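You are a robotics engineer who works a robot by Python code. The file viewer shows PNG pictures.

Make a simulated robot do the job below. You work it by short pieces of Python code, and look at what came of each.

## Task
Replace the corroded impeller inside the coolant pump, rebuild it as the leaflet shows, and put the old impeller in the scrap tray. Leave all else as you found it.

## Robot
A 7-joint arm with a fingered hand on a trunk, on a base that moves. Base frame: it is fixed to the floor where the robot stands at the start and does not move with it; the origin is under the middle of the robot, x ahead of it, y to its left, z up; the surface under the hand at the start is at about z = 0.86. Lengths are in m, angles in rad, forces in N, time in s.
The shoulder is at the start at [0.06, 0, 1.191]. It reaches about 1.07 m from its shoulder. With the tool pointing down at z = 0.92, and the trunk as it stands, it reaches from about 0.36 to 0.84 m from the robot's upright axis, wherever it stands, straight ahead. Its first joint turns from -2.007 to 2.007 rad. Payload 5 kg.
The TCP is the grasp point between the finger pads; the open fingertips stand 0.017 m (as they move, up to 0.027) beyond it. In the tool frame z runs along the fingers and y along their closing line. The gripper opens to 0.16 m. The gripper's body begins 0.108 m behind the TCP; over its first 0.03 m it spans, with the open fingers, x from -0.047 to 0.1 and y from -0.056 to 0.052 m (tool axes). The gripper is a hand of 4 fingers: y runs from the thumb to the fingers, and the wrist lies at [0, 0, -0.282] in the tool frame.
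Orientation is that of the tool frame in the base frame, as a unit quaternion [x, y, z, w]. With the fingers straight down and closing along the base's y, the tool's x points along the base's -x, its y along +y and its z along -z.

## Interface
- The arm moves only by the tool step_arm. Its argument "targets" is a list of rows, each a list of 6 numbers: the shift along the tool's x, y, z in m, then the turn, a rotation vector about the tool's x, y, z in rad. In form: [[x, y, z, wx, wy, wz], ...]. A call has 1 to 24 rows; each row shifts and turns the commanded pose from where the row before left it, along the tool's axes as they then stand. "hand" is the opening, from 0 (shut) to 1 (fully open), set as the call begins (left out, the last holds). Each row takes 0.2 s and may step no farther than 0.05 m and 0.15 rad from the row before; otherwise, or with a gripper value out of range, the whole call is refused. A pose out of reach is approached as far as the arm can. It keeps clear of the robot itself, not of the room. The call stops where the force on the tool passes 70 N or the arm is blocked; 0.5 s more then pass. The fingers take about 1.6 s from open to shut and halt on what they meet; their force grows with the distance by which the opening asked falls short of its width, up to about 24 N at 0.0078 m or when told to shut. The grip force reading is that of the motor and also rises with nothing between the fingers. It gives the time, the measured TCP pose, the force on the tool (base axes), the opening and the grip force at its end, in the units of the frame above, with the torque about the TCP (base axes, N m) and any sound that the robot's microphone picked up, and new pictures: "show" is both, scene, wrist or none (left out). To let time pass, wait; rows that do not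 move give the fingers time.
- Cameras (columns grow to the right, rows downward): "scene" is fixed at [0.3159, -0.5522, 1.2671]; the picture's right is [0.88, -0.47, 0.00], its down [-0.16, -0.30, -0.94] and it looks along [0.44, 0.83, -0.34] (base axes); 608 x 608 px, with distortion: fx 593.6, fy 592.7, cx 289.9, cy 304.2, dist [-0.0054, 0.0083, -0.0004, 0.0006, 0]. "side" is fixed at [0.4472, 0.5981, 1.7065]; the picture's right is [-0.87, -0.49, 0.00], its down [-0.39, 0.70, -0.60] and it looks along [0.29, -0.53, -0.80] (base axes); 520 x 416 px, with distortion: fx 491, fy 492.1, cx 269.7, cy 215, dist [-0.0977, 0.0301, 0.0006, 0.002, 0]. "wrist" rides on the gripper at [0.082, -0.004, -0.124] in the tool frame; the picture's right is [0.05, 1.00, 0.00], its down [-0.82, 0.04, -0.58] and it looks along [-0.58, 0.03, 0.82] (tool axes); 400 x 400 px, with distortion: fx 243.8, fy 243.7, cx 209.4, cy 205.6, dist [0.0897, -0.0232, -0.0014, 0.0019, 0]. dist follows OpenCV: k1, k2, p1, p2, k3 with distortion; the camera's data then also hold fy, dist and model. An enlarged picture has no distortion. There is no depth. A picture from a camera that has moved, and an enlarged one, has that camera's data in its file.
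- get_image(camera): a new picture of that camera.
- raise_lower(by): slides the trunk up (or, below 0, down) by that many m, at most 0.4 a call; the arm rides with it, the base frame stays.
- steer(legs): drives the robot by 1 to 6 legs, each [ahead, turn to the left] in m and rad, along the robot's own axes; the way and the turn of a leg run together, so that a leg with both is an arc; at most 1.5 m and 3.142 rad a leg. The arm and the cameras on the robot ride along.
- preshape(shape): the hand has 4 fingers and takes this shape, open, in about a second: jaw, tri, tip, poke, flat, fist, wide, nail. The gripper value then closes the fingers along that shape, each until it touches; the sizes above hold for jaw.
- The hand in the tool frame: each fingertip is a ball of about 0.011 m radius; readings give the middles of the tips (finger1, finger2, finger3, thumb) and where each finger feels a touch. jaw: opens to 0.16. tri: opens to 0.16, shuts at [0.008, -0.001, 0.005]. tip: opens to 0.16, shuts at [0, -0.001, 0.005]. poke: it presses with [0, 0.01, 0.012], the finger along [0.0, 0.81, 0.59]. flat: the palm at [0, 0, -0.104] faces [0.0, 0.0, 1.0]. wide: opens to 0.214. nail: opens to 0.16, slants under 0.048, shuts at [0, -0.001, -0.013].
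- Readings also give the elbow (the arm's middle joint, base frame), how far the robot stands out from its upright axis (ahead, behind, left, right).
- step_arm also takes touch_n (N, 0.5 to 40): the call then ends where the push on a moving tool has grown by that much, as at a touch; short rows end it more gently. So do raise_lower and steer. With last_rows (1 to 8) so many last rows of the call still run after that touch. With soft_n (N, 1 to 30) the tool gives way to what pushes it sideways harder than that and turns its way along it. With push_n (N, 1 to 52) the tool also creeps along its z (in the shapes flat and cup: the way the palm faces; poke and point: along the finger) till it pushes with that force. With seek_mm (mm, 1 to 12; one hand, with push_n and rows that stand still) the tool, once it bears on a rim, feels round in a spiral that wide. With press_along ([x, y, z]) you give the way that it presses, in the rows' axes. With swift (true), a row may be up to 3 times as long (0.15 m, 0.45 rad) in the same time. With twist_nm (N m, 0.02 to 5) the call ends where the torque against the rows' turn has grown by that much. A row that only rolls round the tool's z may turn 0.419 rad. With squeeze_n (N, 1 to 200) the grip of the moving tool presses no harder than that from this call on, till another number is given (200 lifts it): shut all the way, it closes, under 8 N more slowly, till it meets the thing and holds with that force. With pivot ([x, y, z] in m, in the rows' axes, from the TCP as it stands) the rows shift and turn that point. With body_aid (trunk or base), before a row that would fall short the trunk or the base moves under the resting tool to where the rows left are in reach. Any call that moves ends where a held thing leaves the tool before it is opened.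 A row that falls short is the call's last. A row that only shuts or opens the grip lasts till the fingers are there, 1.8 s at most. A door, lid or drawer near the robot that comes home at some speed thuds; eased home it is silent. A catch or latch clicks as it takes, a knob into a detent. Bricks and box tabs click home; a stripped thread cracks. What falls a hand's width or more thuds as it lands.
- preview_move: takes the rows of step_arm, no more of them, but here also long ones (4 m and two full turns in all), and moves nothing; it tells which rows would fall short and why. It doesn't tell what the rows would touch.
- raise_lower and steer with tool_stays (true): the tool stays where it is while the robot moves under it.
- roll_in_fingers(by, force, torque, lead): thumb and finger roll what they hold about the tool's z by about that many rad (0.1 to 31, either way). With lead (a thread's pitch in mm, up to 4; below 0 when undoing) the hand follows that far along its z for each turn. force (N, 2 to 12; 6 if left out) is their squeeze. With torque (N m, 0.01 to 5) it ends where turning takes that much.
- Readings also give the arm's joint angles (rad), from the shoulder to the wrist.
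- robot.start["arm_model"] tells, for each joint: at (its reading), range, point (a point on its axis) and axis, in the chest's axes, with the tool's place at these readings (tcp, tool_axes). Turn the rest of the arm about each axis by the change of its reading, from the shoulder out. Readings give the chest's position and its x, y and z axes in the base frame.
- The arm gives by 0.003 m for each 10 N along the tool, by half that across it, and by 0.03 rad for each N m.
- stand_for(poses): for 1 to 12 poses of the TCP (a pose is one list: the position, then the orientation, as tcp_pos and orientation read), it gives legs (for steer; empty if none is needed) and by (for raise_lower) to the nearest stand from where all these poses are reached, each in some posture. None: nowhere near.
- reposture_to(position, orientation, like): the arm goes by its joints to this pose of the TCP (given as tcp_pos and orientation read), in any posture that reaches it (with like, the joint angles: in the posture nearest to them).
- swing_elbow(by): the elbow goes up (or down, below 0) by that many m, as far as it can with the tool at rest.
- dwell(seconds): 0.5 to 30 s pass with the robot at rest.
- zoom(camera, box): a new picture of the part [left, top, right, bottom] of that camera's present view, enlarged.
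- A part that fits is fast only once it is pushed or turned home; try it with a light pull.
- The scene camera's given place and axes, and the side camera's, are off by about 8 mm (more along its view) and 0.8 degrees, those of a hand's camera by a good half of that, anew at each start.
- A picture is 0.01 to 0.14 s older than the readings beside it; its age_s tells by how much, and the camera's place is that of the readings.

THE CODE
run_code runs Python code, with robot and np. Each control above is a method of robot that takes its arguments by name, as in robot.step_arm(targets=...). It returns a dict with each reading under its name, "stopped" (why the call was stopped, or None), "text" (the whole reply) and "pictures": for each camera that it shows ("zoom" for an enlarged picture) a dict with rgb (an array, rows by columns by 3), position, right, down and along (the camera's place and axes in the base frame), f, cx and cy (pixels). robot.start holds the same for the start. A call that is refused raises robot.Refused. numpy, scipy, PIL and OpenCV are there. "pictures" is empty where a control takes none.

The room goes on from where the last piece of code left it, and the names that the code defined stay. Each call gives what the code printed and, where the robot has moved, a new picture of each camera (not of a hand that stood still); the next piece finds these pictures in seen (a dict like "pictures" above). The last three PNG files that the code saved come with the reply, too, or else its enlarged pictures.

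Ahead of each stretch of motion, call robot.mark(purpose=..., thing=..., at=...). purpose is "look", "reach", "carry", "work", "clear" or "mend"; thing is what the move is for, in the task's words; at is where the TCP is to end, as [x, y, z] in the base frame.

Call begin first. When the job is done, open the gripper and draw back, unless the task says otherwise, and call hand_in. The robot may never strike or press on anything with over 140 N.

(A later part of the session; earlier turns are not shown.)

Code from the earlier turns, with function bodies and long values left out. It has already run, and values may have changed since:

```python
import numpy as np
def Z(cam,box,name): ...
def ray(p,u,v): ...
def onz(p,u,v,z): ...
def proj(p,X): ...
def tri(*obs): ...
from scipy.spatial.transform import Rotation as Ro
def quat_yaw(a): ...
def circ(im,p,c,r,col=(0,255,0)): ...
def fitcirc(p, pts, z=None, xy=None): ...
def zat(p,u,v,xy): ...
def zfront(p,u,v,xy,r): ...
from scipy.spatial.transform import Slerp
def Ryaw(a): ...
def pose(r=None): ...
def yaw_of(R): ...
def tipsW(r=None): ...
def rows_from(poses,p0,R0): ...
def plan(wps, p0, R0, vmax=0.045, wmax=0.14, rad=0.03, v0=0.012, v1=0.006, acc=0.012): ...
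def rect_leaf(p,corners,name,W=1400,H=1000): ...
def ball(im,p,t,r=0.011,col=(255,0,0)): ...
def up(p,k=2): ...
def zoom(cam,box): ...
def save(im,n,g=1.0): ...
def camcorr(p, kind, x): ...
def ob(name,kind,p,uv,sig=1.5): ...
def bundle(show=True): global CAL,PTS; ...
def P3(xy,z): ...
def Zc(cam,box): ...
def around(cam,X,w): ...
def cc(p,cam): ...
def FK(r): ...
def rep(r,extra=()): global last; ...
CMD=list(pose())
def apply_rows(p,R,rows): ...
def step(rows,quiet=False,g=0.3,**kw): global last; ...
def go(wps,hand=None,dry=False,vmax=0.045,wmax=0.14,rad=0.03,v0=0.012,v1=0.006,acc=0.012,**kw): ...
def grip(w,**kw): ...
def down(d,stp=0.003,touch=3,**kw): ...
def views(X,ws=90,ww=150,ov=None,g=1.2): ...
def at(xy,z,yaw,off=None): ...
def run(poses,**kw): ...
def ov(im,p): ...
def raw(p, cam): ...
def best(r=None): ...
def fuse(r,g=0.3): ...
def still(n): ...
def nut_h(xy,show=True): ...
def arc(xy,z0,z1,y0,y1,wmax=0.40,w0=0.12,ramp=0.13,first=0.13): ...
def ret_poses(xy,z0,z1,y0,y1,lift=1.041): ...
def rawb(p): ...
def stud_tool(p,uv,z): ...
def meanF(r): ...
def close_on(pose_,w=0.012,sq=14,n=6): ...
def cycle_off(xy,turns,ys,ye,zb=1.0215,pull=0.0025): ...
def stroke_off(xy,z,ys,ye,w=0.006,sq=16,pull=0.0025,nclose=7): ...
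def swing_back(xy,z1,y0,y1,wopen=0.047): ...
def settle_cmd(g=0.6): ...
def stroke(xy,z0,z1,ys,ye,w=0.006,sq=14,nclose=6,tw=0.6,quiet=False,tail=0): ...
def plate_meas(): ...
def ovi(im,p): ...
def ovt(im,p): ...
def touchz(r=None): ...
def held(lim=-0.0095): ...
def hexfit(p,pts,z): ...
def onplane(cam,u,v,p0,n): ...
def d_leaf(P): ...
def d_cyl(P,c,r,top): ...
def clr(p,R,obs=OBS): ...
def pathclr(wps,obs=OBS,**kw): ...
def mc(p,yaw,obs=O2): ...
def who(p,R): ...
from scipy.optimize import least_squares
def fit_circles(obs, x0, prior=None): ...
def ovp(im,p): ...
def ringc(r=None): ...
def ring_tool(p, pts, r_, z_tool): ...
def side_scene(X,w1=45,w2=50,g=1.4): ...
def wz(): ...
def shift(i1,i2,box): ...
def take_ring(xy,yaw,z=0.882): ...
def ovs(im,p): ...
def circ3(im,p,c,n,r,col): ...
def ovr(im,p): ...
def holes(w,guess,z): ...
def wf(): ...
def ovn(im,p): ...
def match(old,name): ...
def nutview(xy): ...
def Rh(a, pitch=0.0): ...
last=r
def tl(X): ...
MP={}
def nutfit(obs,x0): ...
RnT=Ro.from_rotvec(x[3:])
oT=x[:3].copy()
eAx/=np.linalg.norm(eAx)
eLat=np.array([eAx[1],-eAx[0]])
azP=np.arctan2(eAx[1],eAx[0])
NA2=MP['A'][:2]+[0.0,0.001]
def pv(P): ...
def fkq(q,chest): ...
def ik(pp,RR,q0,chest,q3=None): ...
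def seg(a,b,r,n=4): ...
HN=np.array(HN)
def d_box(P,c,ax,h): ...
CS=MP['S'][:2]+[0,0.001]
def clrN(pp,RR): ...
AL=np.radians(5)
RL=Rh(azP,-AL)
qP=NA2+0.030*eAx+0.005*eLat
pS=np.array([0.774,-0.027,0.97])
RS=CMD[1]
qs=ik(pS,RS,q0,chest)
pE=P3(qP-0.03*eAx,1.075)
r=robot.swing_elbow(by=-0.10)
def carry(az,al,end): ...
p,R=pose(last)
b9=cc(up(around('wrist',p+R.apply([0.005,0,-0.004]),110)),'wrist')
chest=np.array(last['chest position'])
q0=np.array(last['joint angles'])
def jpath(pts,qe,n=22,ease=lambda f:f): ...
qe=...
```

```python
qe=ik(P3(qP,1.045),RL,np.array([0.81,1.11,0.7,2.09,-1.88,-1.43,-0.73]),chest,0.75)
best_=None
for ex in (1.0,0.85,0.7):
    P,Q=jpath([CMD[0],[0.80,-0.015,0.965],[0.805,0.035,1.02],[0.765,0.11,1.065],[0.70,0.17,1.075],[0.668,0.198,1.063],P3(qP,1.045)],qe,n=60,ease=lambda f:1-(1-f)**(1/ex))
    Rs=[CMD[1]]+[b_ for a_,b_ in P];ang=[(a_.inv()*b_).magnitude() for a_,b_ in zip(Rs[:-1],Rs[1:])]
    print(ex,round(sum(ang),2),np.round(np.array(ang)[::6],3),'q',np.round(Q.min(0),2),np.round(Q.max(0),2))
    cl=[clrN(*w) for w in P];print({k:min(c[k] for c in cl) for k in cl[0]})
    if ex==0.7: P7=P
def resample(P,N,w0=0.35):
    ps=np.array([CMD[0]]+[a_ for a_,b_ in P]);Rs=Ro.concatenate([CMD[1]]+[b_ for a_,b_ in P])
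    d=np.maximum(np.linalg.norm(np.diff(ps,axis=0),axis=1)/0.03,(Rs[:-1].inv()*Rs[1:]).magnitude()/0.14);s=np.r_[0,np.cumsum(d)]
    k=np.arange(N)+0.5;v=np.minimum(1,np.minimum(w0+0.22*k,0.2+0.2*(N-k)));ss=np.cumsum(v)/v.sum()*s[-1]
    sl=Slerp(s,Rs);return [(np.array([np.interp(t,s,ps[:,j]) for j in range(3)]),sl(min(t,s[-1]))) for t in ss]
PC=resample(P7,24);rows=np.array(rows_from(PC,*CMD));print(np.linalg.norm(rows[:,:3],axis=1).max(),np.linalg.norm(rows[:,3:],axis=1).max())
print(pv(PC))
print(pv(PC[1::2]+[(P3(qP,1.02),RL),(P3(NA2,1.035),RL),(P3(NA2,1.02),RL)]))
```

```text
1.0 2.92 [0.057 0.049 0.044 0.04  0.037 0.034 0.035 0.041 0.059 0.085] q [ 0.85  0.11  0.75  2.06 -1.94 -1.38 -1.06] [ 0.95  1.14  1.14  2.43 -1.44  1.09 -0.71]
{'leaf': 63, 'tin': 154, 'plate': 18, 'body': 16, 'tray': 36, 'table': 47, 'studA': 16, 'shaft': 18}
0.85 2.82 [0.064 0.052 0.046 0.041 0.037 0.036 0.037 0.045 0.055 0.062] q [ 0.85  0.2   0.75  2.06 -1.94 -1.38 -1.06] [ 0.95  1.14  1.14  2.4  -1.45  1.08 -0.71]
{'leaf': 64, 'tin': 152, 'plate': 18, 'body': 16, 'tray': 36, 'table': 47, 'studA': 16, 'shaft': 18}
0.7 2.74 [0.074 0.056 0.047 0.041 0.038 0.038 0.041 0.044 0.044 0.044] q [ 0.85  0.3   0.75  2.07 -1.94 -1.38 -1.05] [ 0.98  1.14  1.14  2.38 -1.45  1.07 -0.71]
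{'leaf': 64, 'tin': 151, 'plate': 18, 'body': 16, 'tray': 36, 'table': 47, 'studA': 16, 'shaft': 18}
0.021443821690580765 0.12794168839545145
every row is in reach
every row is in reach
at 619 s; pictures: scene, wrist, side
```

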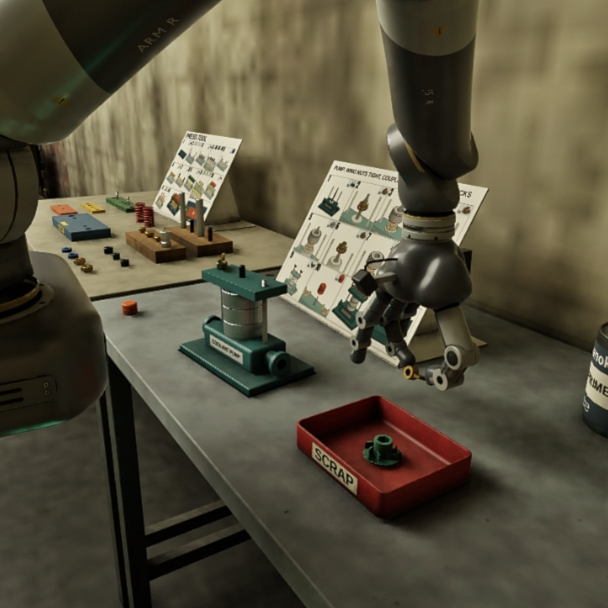

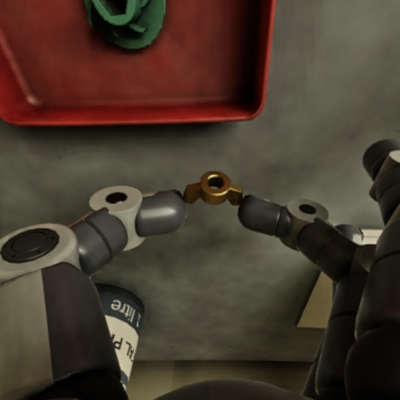

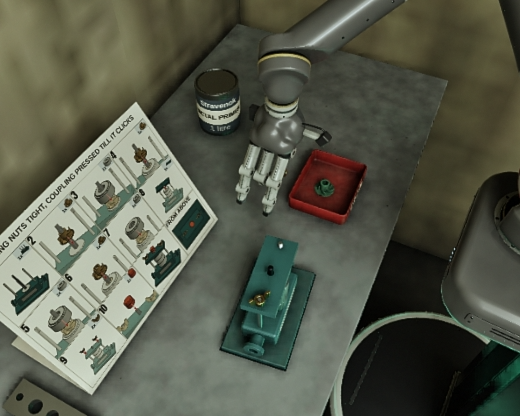

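```python
robot.mark(purpose='carry',thing='wing nut',at=[float(qP[0]),float(qP[1]),1.045])
r=run(PC,g=0.3)
p,R=pose(last);print(np.round(R.as_matrix(),3),r['elbow'])
b9=cc(up(around('wrist',p+R.apply([0.01,0,-0.004]),130)),'wrist'); save(b9['rgb'],'z1',1.8)
d9,s9=side_scene(p+[0,0,-0.025],80,110); save(b9['rgb'],'z3',1.8)
```

```text
t 624.7 p [0.6588 0.2108 1.0435] fk-p [-1.4  0.8  1.3] yaw -169.3 z [-0.1857  0.9785] F [-0.2, 0.1, -0.2] M [0.02, -0.05, 0.01] gap 0.0289 gf 8.9
    fingertips: [[0.03, 0.0951, 0.0037], [0.0005, 0.0257, -0.0109], [-0.0296, 0.096, 0.0042], [-0.0003, -0.027, -0.0135]]
    touch: [-, [-0.0007, 0.0196, -0.0026], -, [0.0014, -0.0196, -0.0022]]
    joint angles: [0.883, 1.176, 0.789, 2.093, -1.991, -1.339, -0.698]
    joints allow a turn about the tool's z of: [3.665, -2.793]
    meas-cmd mm [ 1.9  1.  -1.5]
[[-0.015 -0.982 -0.186]
 [ 0.088 -0.186  0.979]
 [-0.996 -0.001  0.089]] [0.5437, -0.2695, 1.3156]
at 625 s; pictures: scene, wrist, side, z1.png, z2.png, z3.png
```

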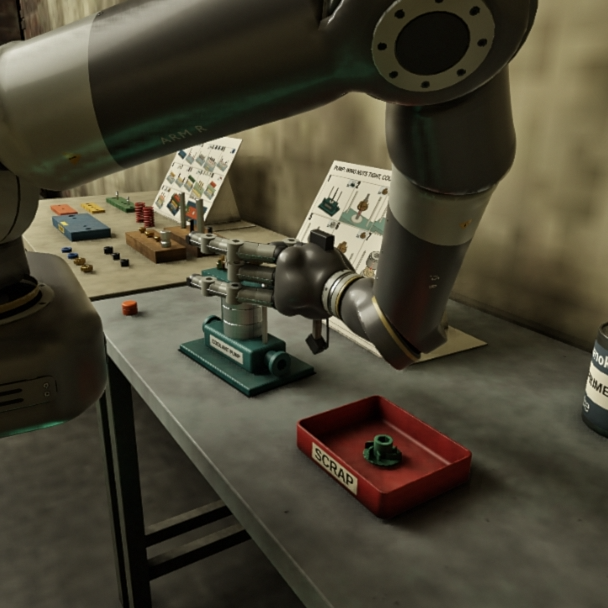

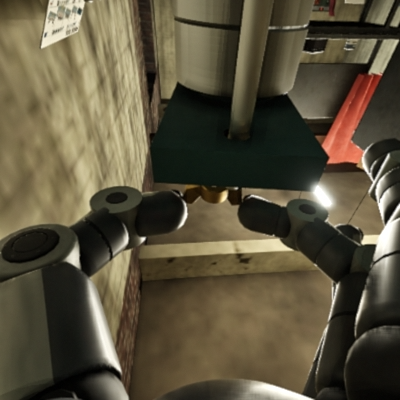

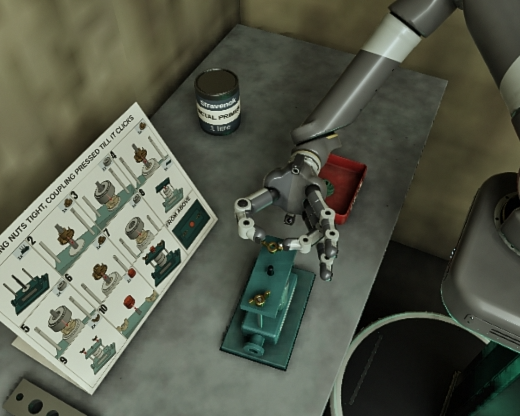

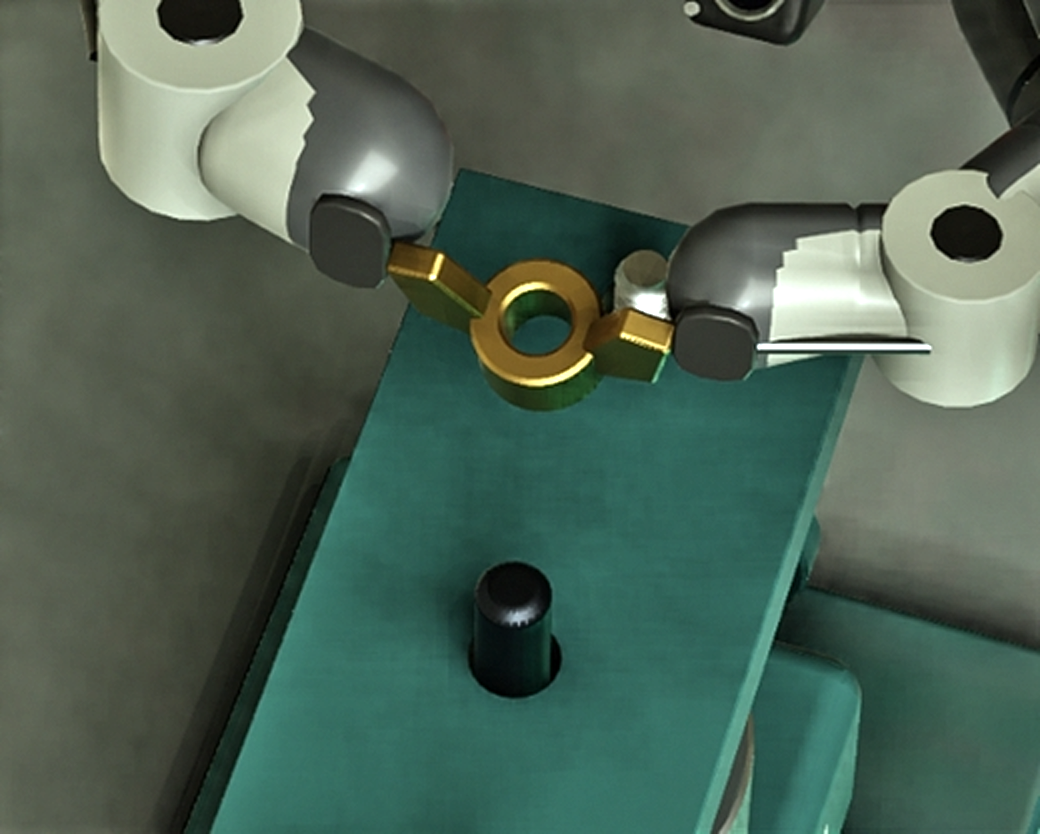

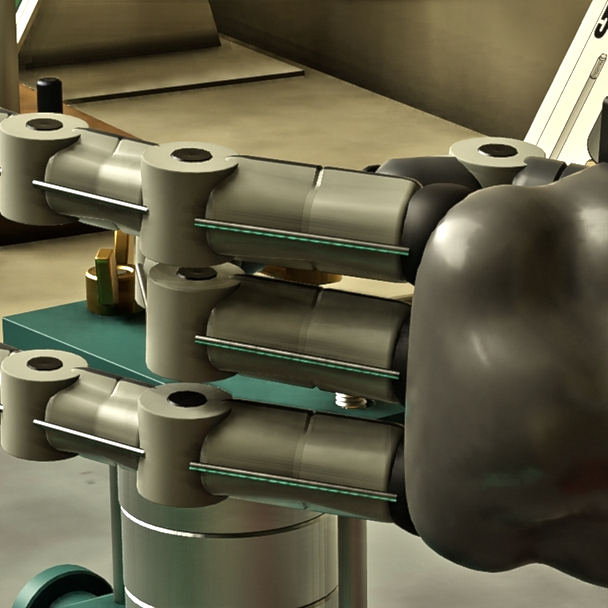

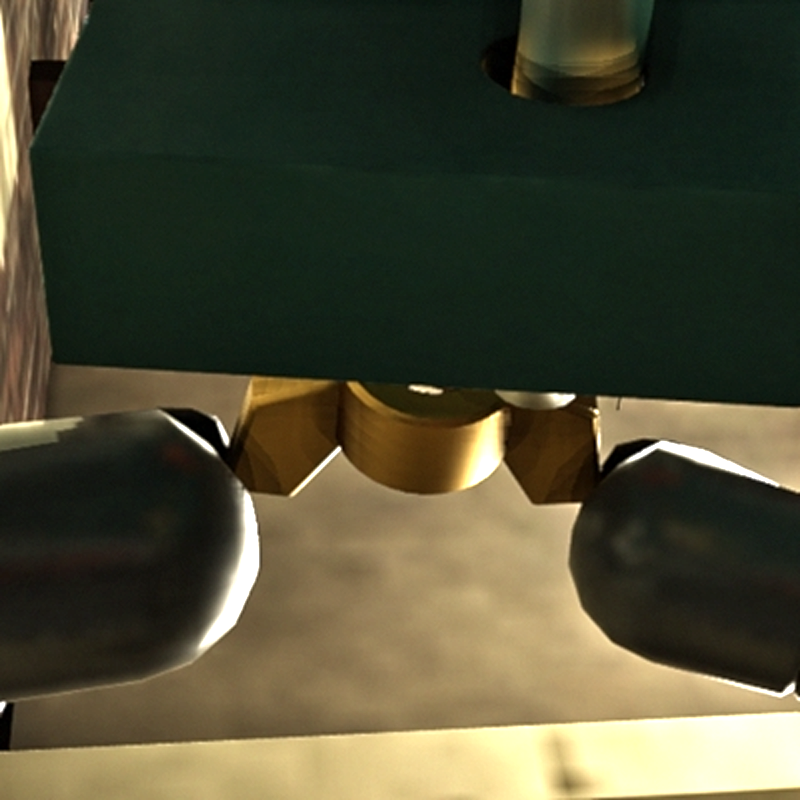

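```python
obsW=[(b9,(-12.3,2,21),(292,496)),(b9,(12.3,2,21),(532,503)),(b9,(0,8.3,10.8),(420,493)),(b9,(0,8.3,0.7),(424,421))]
obsS=[((0,0,10.8),(537,324)),((-12.3,-2,21),(434,279)),((-12.3,2,21),(445,252)),((12.3,-2,21),(618,337)),((12.3,2,21),(625,308)),((16,-2,6),(657,381)),((-16,-2,6),(415,310)),((19,-2,19.8),(668,353)),((-19,-2,19.8),(387,269))]
def nutfit2(obsW,obsS,dcam,x0,pin=None):
    def res(x):
        Rn=Ro.from_rotvec(x[3:6]);o=[]
        for cam,m,uv,sh in [(c,m,uv,0) for c,m,uv in obsW]+[(dcam,m,uv,1) for m,uv in obsS]:
            X=p+R.apply(x[:3]+Rn.apply(np.array(m)/1000));Q=X-cam['position'];d=Q@cam['along']
            o+=[(cam['cx']+cam['f']*(Q@cam['right'])/d-uv[0])*d/cam['f']*1000+sh*x[6]*1000,(cam['cy']+cam['f']*(Q@cam['down'])/d-uv[1])*d/cam['f']*1000+sh*x[7]*1000]
        o+=list(((x[:3]+Rn.apply([0,0,0.0195]))-PIN)*1000*0.3)
        return np.array(o)
    s=least_squares(res,x0,x_scale=[.001]*3+[.03]*3+[.001]*2);return s.x,np.round(s.fun,2)
PIN=np.array([0.00045,0.0006,-0.0015])
x,e=nutfit2(obsW,obsS,d9,np.r_[oT,RnT.as_rotvec(),0,0]);print(np.round(x[:3]*1000,1),np.round(x[6:]*1000,1),e)
RnT=Ro.from_rotvec(x[3:6]);oT=x[:3].copy();uW=R.apply(RnT.apply([0,0,1]))
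print('u tool',RnT.apply([0,0,1]).round(3),'u world: along',np.degrees(np.arcsin(uW[:2]@eAx)).round(1),'lat',np.degrees(np.arcsin(uW[:2]@eLat)).round(1),'bottom',np.round(p+R.apply(oT),4))
```

```text
[18.1  1.8 -8.5] [-0.4 -0.5] [-0.55 -0.04  0.26 -0.16 -0.07 -0.13  0.27  0.25  0.05 -0.42 -0.27  0.11
 -0.31 -0.14  0.15 -0.09  0.57 -0.13 -0.15  0.38  0.14  0.2   0.4   0.24
 -0.59 -0.14 -0.19  0.31 -0.09]
u tool [-0.939 -0.011  0.345] u world: along 15.1 lat 0.6 bottom [0.6583 0.2037 1.0247]
at 625 s; pictures: none, as the robot has not moved
```

```python
SA=MP['A'].copy()
print('stud in wrist pic',proj(b9,SA))
RL2=Rh(azP,-np.radians(9))
tgtN=SA+[0,0,0.0048]
pT=tgtN-RL2.apply(oT);print(np.round(pT,4),clrN(pT,RL2))
CMD[0],CMD[1]=p+0.5*(best()-p),R
robot.mark(purpose='carry',thing='wing nut',at=[float(v) for v in pT])
r=go([(pT+[0,0.004,0.004],RL2),(pT,RL2)],vmax=0.009,v0=0.005,v1=0.003,rad=0.004,g=0.3)
p,R=pose(last)
b9=cc(up(around('wrist',p+R.apply([0.016,0,-0.006]),100)),'wrist')
d9,s9=side_scene(SA+[0,0,0.008],50,60); save(b9['rgb'],'z3',1.8)
```

```text
stud in wrist pic [517.3627 385.3688]
[0.6584 0.1842 1.0349] {'leaf': 156, 'tin': 194, 'plate': 8, 'body': 21, 'tray': 37, 'table': 43, 'studA': -2, 'shaft': 40}
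t 625.8 p [0.6572 0.1838 1.0362] fk-p [-0.6 -0.1  0.7] yaw -168.8 z [-0.1925  0.9696] F [-0.6, 0.9, -0.3] M [0.01, 0.05, -0.03] gap 0.0289 gf 8.8
    fingertips: [[0.03, 0.0951, 0.0037], [0.0005, 0.0257, -0.0109], [-0.0296, 0.096, 0.0042], [-0.0003, -0.027, -0.0135]]
    touch: [-, [0.0002, 0.019, -0.0015], -, [0.0001, -0.0187, -0.0024]]
    joint angles: [0.916, 1.232, 0.757, 2.044, -2.009, -1.447, -0.653]
    joints allow a turn about the tool's z of: [3.665, -2.793]
    meas-cmd mm [-1.2 -0.4  1.3]
at 626 s; pictures: scene, wrist, side, z1.png, z2.png, z3.png
```

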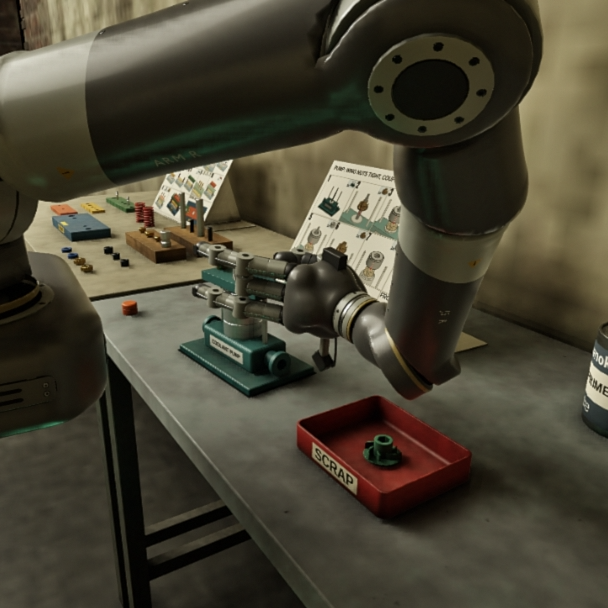

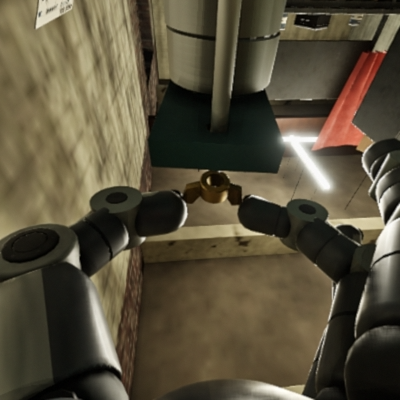

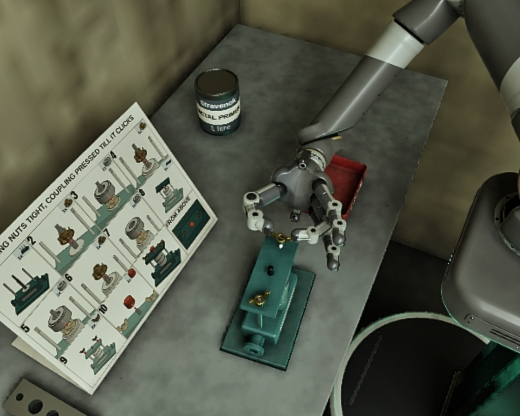

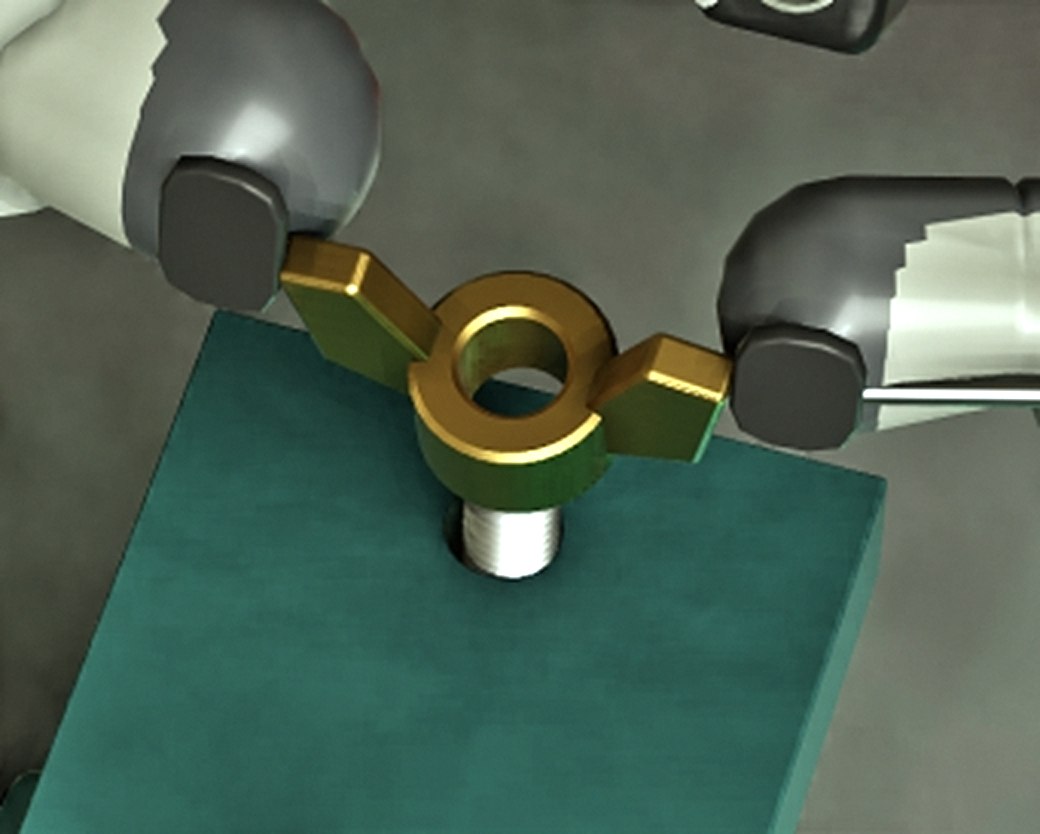

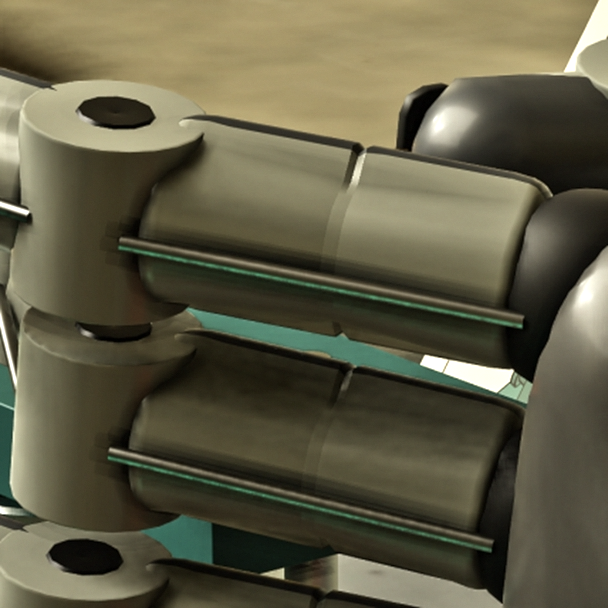

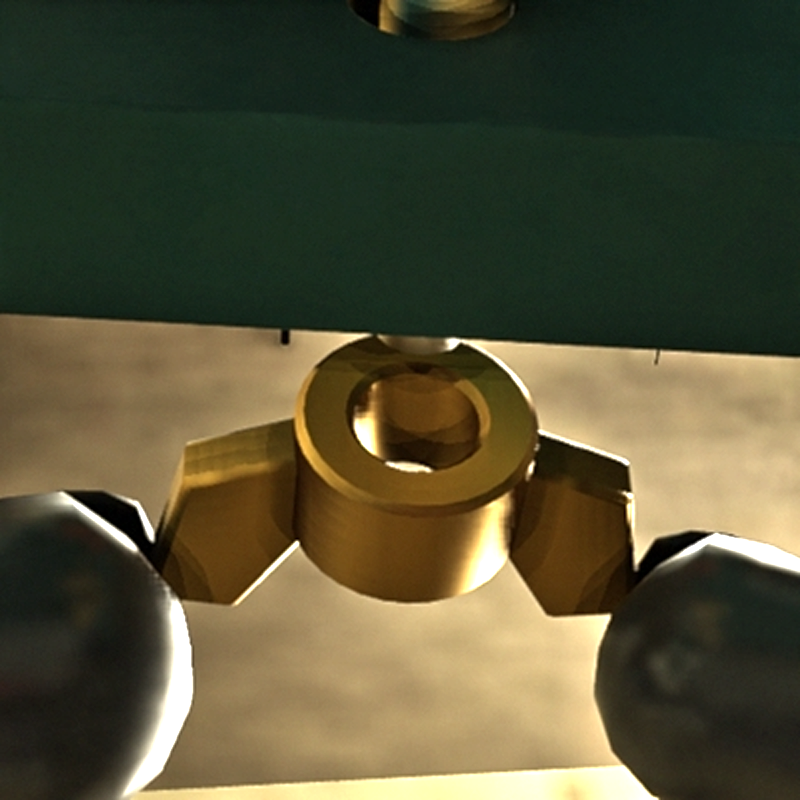

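```python
def fitrel(obsW,obsS,stud_uv,x0):
    dv=np.array(stud_uv)-proj(b9,SA-0.003*np.r_[eAx,0]);print('wrist offset px',dv.round(1))
    def res(x):
        Rn=Ro.from_rotvec(x[3:6]);o=[]
        for cam,m,uv in [(b9,m,np.array(uv)-dv) for m,uv in obsW]+[(d9,m,uv) for m,uv in obsS]:
            X=x[:3]+Rn.apply(np.array(m)/1000);Q=X-cam['position'];d=Q@cam['along']
            o+=[(cam['cx']+cam['f']*(Q@cam['right'])/d-uv[0])*d/cam['f']*1000,(cam['cy']+cam['f']*(Q@cam['down'])/d-uv[1])*d/cam['f']*1000]
        return np.array(o)
    s=least_squares(res,x0,x_scale=[.001]*3+[.03]*3);x=s.x;u=Ro.from_rotvec(x[3:]).apply([0,0,1]);o=x[:3]-SA
    print('bottom rel stud: along %.1f lat %.1f z %.1f; tilt along %.1f lat %.1f'%(o[:2]@eAx*1000,o[:2]@eLat*1000,o[2]*1000,np.degrees(np.arcsin(u[:2]@eAx)),np.degrees(np.arcsin(u[:2]@eLat))),np.round(s.fun,1));return x
oW=[((-16,2,6),(180,478)),((16,2,6),(632,497)),((-16,-2,6),(186,442)),((16,-2,6),(629,461)),((-12.3,2,21),(233,604)),((12.3,2,21),(549,615)),((0,0,0),(419,416)),((0,8.3,10.8),(408,602)),((0,8.3,0.7),(412,514))]
oS=[((0,0,10.8),(512,365)),((-12.3,-2,21),(353,291)),((-12.3,2,21),(369,250)),((12.3,-2,21),(651,376)),((12.3,2,21),(663,334)),((16,-2,6),(698,462)),((-16,-2,6),(325,359)),((19,-2,19.8),(721,401)),((-19,-2,19.8),(281,277))]
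xw=fitrel(oW,oS,(418,352),np.r_[p+R.apply(oT),(R*RnT).as_rotvec()])
o=p+R.apply(oT)-SA;print('by FK',o[:2]@eAx*1000,o[:2]@eLat*1000,o[2]*1000, proj(d9,SA))
```

```text
wrist offset px [ 3.2 13. ]
bottom rel stud: along -1.5 lat -0.3 z 6.3; tilt along 11.9 lat 1.1 [ 0.2  0.3  0.1  0.1  0.  -0.3 -0.  -0.4  0.1  0.1  0.2  0.1 -0.2 -0.2
 -0.2 -0.   0.4  0.1  0.2 -0.1 -0.1  0.2 -0.1 -0.1 -0.3 -0.1 -0.1 -0.3
  0.2 -0.  -0.3 -0.2  0.6  0.2 -0.7  0. ]
by FK -0.2588596180157901 -1.2416668013750871 6.083940816785649 [511.4489 472.9647]
at 626 s; pictures: none, as the robot has not moved
```

```python
c0=CMD[0].copy();Rc=CMD[1];eA3=np.r_[eAx,0];eL3=np.r_[eLat,0];ez=np.array([0,0,1.])
dxy=0.0011*eA3+0.0005*eL3
robot.mark(purpose='carry',thing='wing nut',at=[float(v) for v in (p+dxy-0.011*ez-0.004*eA3)])
r=run([(c0+dxy-0.002*ez,Rc),(c0+dxy-0.0045*ez,Rc),(c0+dxy-0.006*ez,Rc),(c0+dxy-0.0072*ez,Rc),(c0+dxy-0.0082*ez,Rc)],touch_n=1.5,g=0)
p,R=pose(last)
b9=cc(up(around('wrist',p+R.apply([0.016,0,-0.006]),100)),'wrist')
d9=cc(up(around('side',SA+[0,0,0.008],50)),'side'); save(d9['rgb'],'z1',1.4); save(b9['rgb'],'z2',1.8)
```

```text
t 627.7 p [0.6555 0.1856 1.0287] fk-p [ 0.6 -0.2  0.5] yaw -169.0 z [-0.1886  0.9704] F [0.3, -0.2, 1.0] M [-0.04, -0.02, 0.01] gap 0.0291 gf 9.1
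    fingertips: [[0.03, 0.0951, 0.0037], [0.0005, 0.0257, -0.0109], [-0.0296, 0.096, 0.0042], [-0.0003, -0.027, -0.0135]]
    touch: [-, [0.0003, 0.0196, -0.002], -, [0.0013, -0.0193, -0.0026]]
    joint angles: [0.918, 1.26, 0.757, 2.035, -2.035, -1.428, -0.66]
    joints allow a turn about the tool's z of: [3.665, -2.793]
    stopped in row 5: the force on the tool changed by as much as was asked; the commanded pose now lies on the row's line, as far along as the tool got
    meas-cmd mm [-2.7  0.4 -0. ]
at 628 s; pictures: scene, wrist, side, z1.png, z2.png
```

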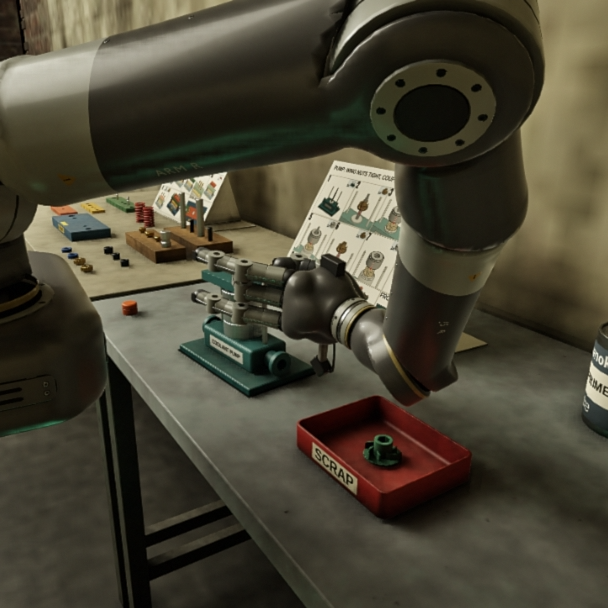

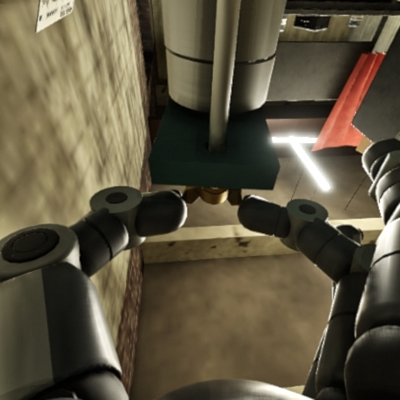

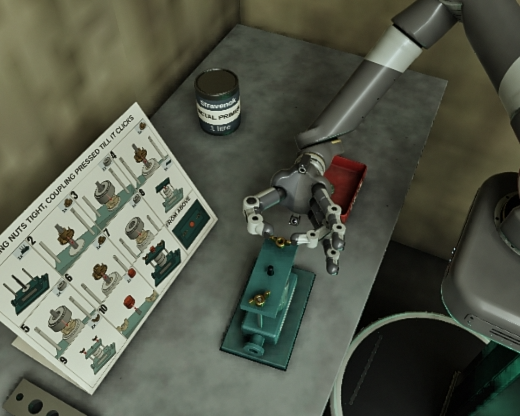

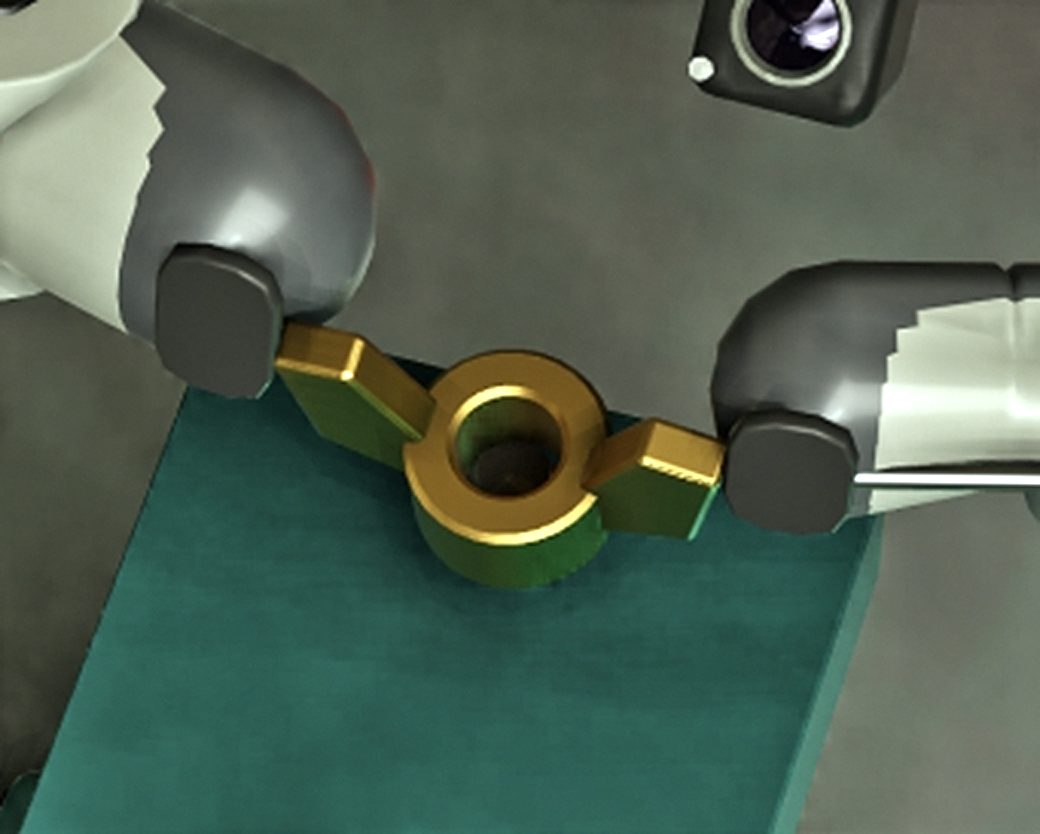

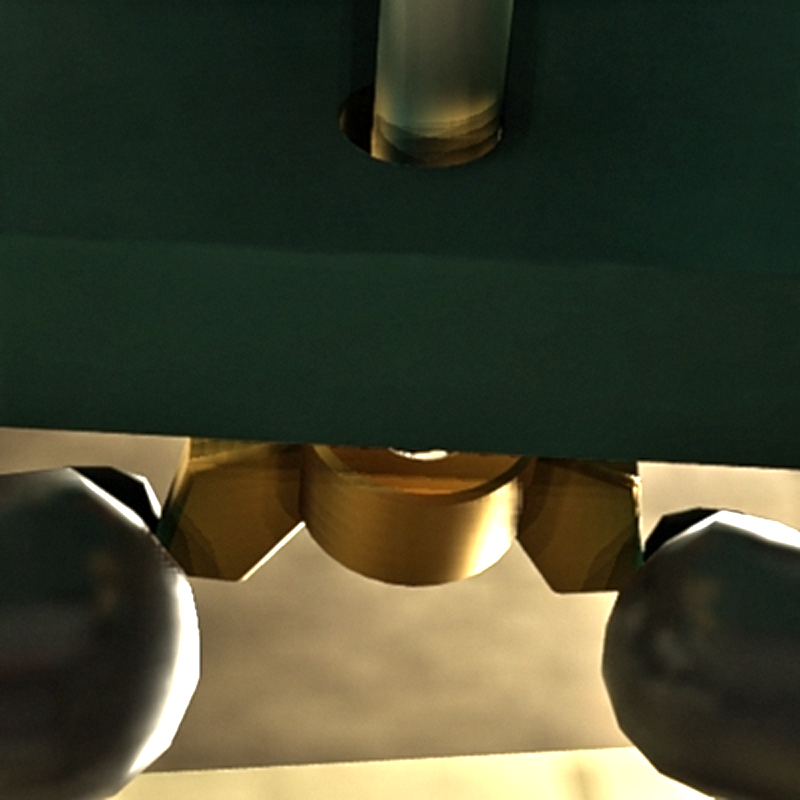

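```python
def fitside(oS,x0,zpin):
    def res(x):
        Rn=Ro.from_rotvec(x[3:6]);o=[]
        for m,uv in oS:
            X=x[:3]+Rn.apply(np.array(m)/1000);Q=X-d9['position'];d=Q@d9['along']
            o+=[(d9['cx']+d9['f']*(Q@d9['right'])/d-uv[0])*d/d9['f']*1000,(d9['cy']+d9['f']*(Q@d9['down'])/d-uv[1])*d/d9['f']*1000]
        o.append(((x[:3]+Rn.apply([0,0,0.0195]))[2]-zpin)*1000)
        return np.array(o)
    s=least_squares(res,x0,x_scale=[.001]*3+[.03]*3);x=s.x;u=Ro.from_rotvec(x[3:]).apply([0,0,1]);o=x[:3]-SA;o2=o+0.0195*u
    print('bottom rel stud: along %.1f lat %.1f z %.1f; tilt along %.1f lat %.1f; pin along %.1f lat %.1f'%(o[:2]@eAx*1000,o[:2]@eLat*1000,o[2]*1000,np.degrees(np.arcsin(u[:2]@eAx)),np.degrees(np.arcsin(u[:2]@eLat)),o2[:2]@eAx*1000,o2[:2]@eLat*1000));return x
oS2=[((0,0,10.8),(506,444)),((-12.3,-2,21),(346,376)),((-12.3,2,21),(362,335)),((12.3,-2,21),(644,460)),((12.3,2,21),(655,420)),((16,-2,6),(692,540)),((-16,-2,6),(319,436)),((19,-2,19.8),(715,484)),((-19,-2,19.8),(275,362))]
zp0=(xw[:3]+Ro.from_rotvec(xw[3:]).apply([0,0,0.0195]))[2]
for dz in (0.0065,0.0075,0.0085): xs=fitside(oS2,xw,zp0-dz)
print(best())
```

```text
bottom rel stud: along 1.7 lat -1.1 z -0.2; tilt along 13.1 lat 1.1; pin along 6.1 lat -0.7
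bottom rel stud: along 1.0 lat -0.9 z -1.2; tilt along 13.1 lat 1.0; pin along 5.4 lat -0.5
bottom rel stud: along 0.4 lat -0.7 z -2.2; tilt along 13.1 lat 1.0; pin along 4.8 lat -0.3
[0.6556 0.1855 1.0288]
at 628 s; pictures: none, as the robot has not moved
```

```python
c0=CMD[0].copy();Rc=CMD[1]
robot.mark(purpose='carry',thing='wing nut',at=[float(v) for v in (p-0.005*eA3-0.003*ez)])
r=run([(c0-0.0017*eA3+0.0002*eL3-0.0002*ez,Rc),(c0-0.0035*eA3+0.0004*eL3-0.0008*ez,Rc),(c0-0.0048*eA3+0.0004*eL3-0.0018*ez,Rc),(c0-0.005*eA3+0.0004*eL3-0.0028*ez,Rc)],touch_n=2.8,g=0)
p,R=pose(last)
b9=cc(up(around('wrist',p+R.apply([0.016,0,-0.006]),100)),'wrist')
d9=cc(up(around('side',SA+[0,0,0.008],50)),'side'); save(d9['rgb'],'z1',1.4); save(b9['rgb'],'z2',1.8)
```

```text
t 628.7 p [0.6586 0.1812 1.026 ] fk-p [-0.6  0.4  0.8] yaw -168.9 z [-0.1906  0.9703] F [0.2, 0.3, -0.4] M [0.01, 0.05, -0.02] gap 0.0291 gf 8.6
    fingertips: [[0.03, 0.0951, 0.0037], [0.0005, 0.0257, -0.0109], [-0.0296, 0.096, 0.0042], [-0.0003, -0.027, -0.0135]]
    touch: [-, [0.0001, 0.0184, -0.0017], -, [0.0013, -0.0188, -0.0016]]
    joint angles: [0.92, 1.264, 0.752, 2.025, -2.037, -1.438, -0.653]
    joints allow a turn about the tool's z of: [3.665, -2.793]
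    meas-cmd mm [-0.9  0.8  0.1]
at 629 s; pictures: scene, wrist, side, z1.png, z2.png
```

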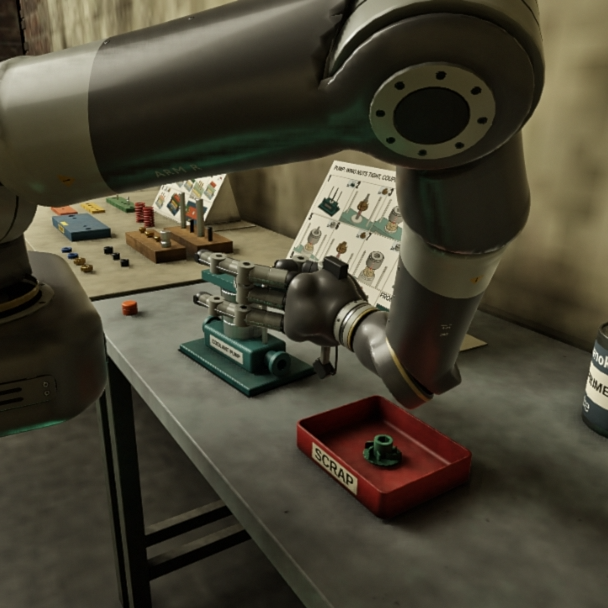

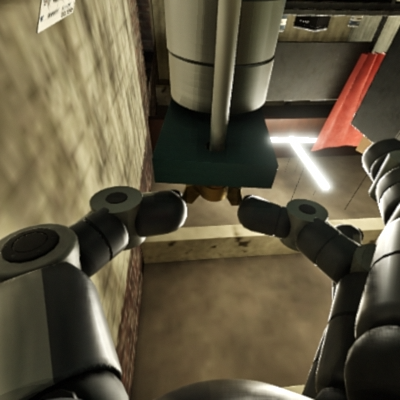

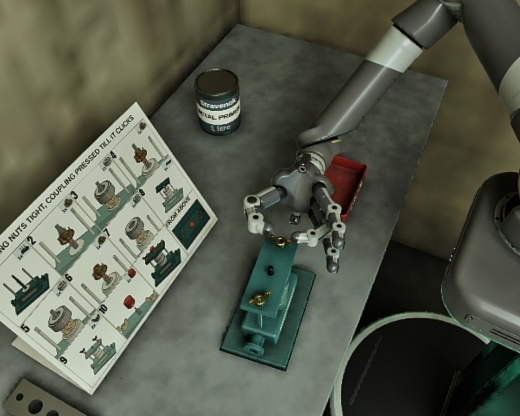

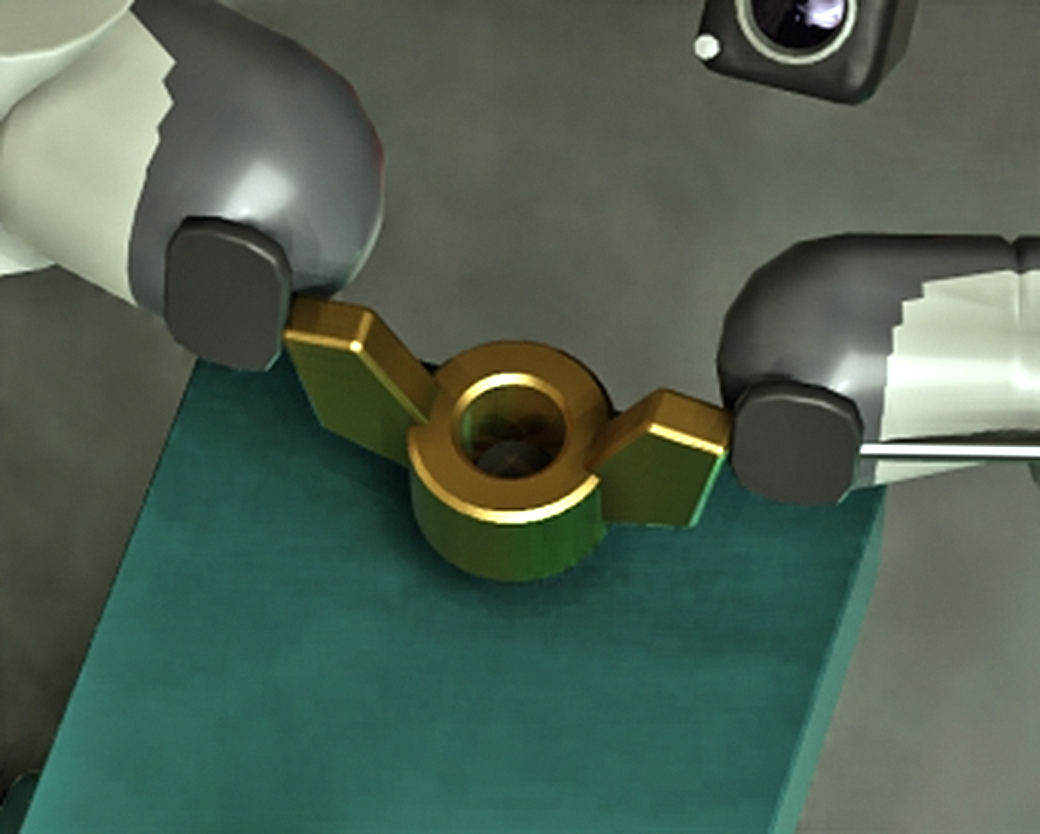

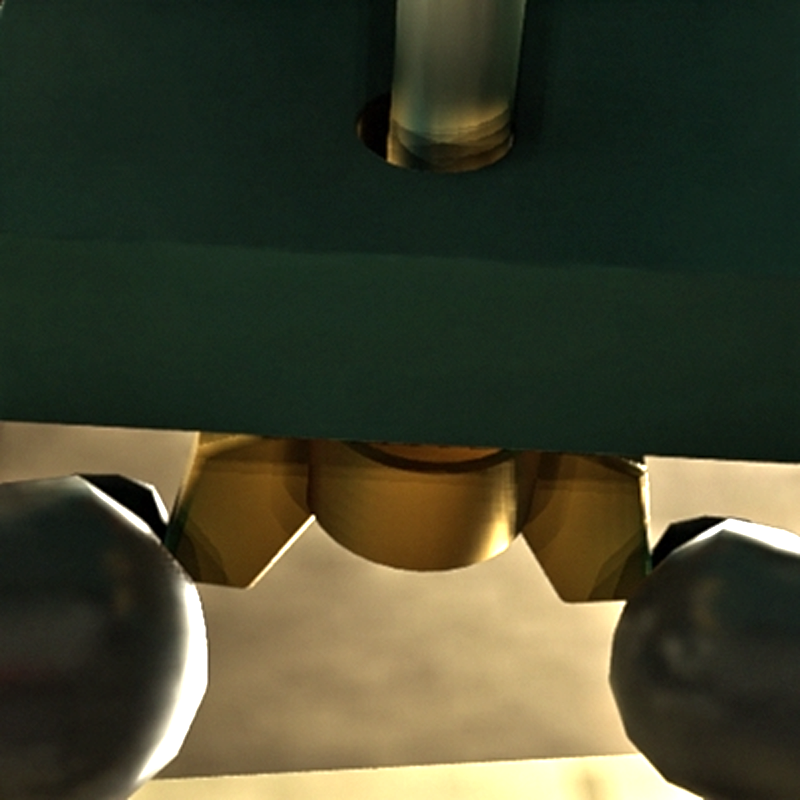

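```python
oS3=[((0,0,10.8),(510,429)),((-12.3,-2,21),(356,347)),((-12.3,2,21),(371,309)),((12.3,-2,21),(653,427)),((12.3,2,21),(663,389)),((16,-2,6),(693,526)),((-16,-2,6),(324,426)),((19,-2,19.8),(722,454)),((-19,-2,19.8),(284,336))]
for dz in (0.009,0.010,0.011): xs=fitside(oS3,xw,zp0-dz)
print(best())
```

```text
bottom rel stud: along -0.5 lat -0.6 z -3.1; tilt along 6.4 lat 1.4; pin along 1.7 lat -0.1
bottom rel stud: along -1.1 lat -0.4 z -4.1; tilt along 6.4 lat 1.4; pin along 1.1 lat 0.1
bottom rel stud: along -1.8 lat -0.1 z -5.1; tilt along 6.3 lat 1.3; pin along 0.4 lat 0.3
[0.6581 0.1814 1.0262]
at 629 s; pictures: none, as the robot has not moved
```

```python
c0=CMD[0].copy();Rc=CMD[1]
robot.mark(purpose='carry',thing='wing nut',at=[float(v) for v in (p-0.0016*eA3-0.002*ez)])
r=run([(c0-0.0012*eA3-0.0005*ez,Rc),(c0-0.0016*eA3-0.0013*ez,Rc),(c0-0.0016*eA3-0.002*ez,Rc),(c0-0.0016*eA3-0.0026*ez,Rc)],touch_n=2.0,g=0)
p,R=pose(last)
b9=cc(up(around('wrist',p+R.apply([0.016,0,-0.006]),100)),'wrist')
d9=cc(up(around('side',SA+[0,0,0.008],50)),'side'); save(d9['rgb'],'z1',1.4); save(b9['rgb'],'z2',1.8)
```

```text
t 630.1 p [0.6582 0.1801 1.0245] fk-p [-0.7 -0.5  1.3] yaw -168.9 z [-0.1907  0.97  ] F [0.1, 0.0, -0.5] M [0.03, -0.07, -0.01] gap 0.0291 gf 9.4
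    fingertips: [[0.03, 0.0951, 0.0037], [0.0005, 0.0257, -0.0109], [-0.0296, 0.096, 0.0042], [0.0002, -0.0272, -0.0133]]
    touch: [-, [0.0011, 0.0186, -0.0029], -, [0.0009, -0.0192, -0.0023]]
    joint angles: [0.922, 1.265, 0.749, 2.023, -2.039, -1.443, -0.653]
    joints allow a turn about the tool's z of: [3.665, -2.793]
    stopped in row 4: the force on the tool changed by as much as was asked; the commanded pose now lies on the row's line, as far along as the tool got
    meas-cmd mm [-1.4  0.2 -1.2]
at 630 s; pictures: scene, wrist, side, z1.png, z2.png
```

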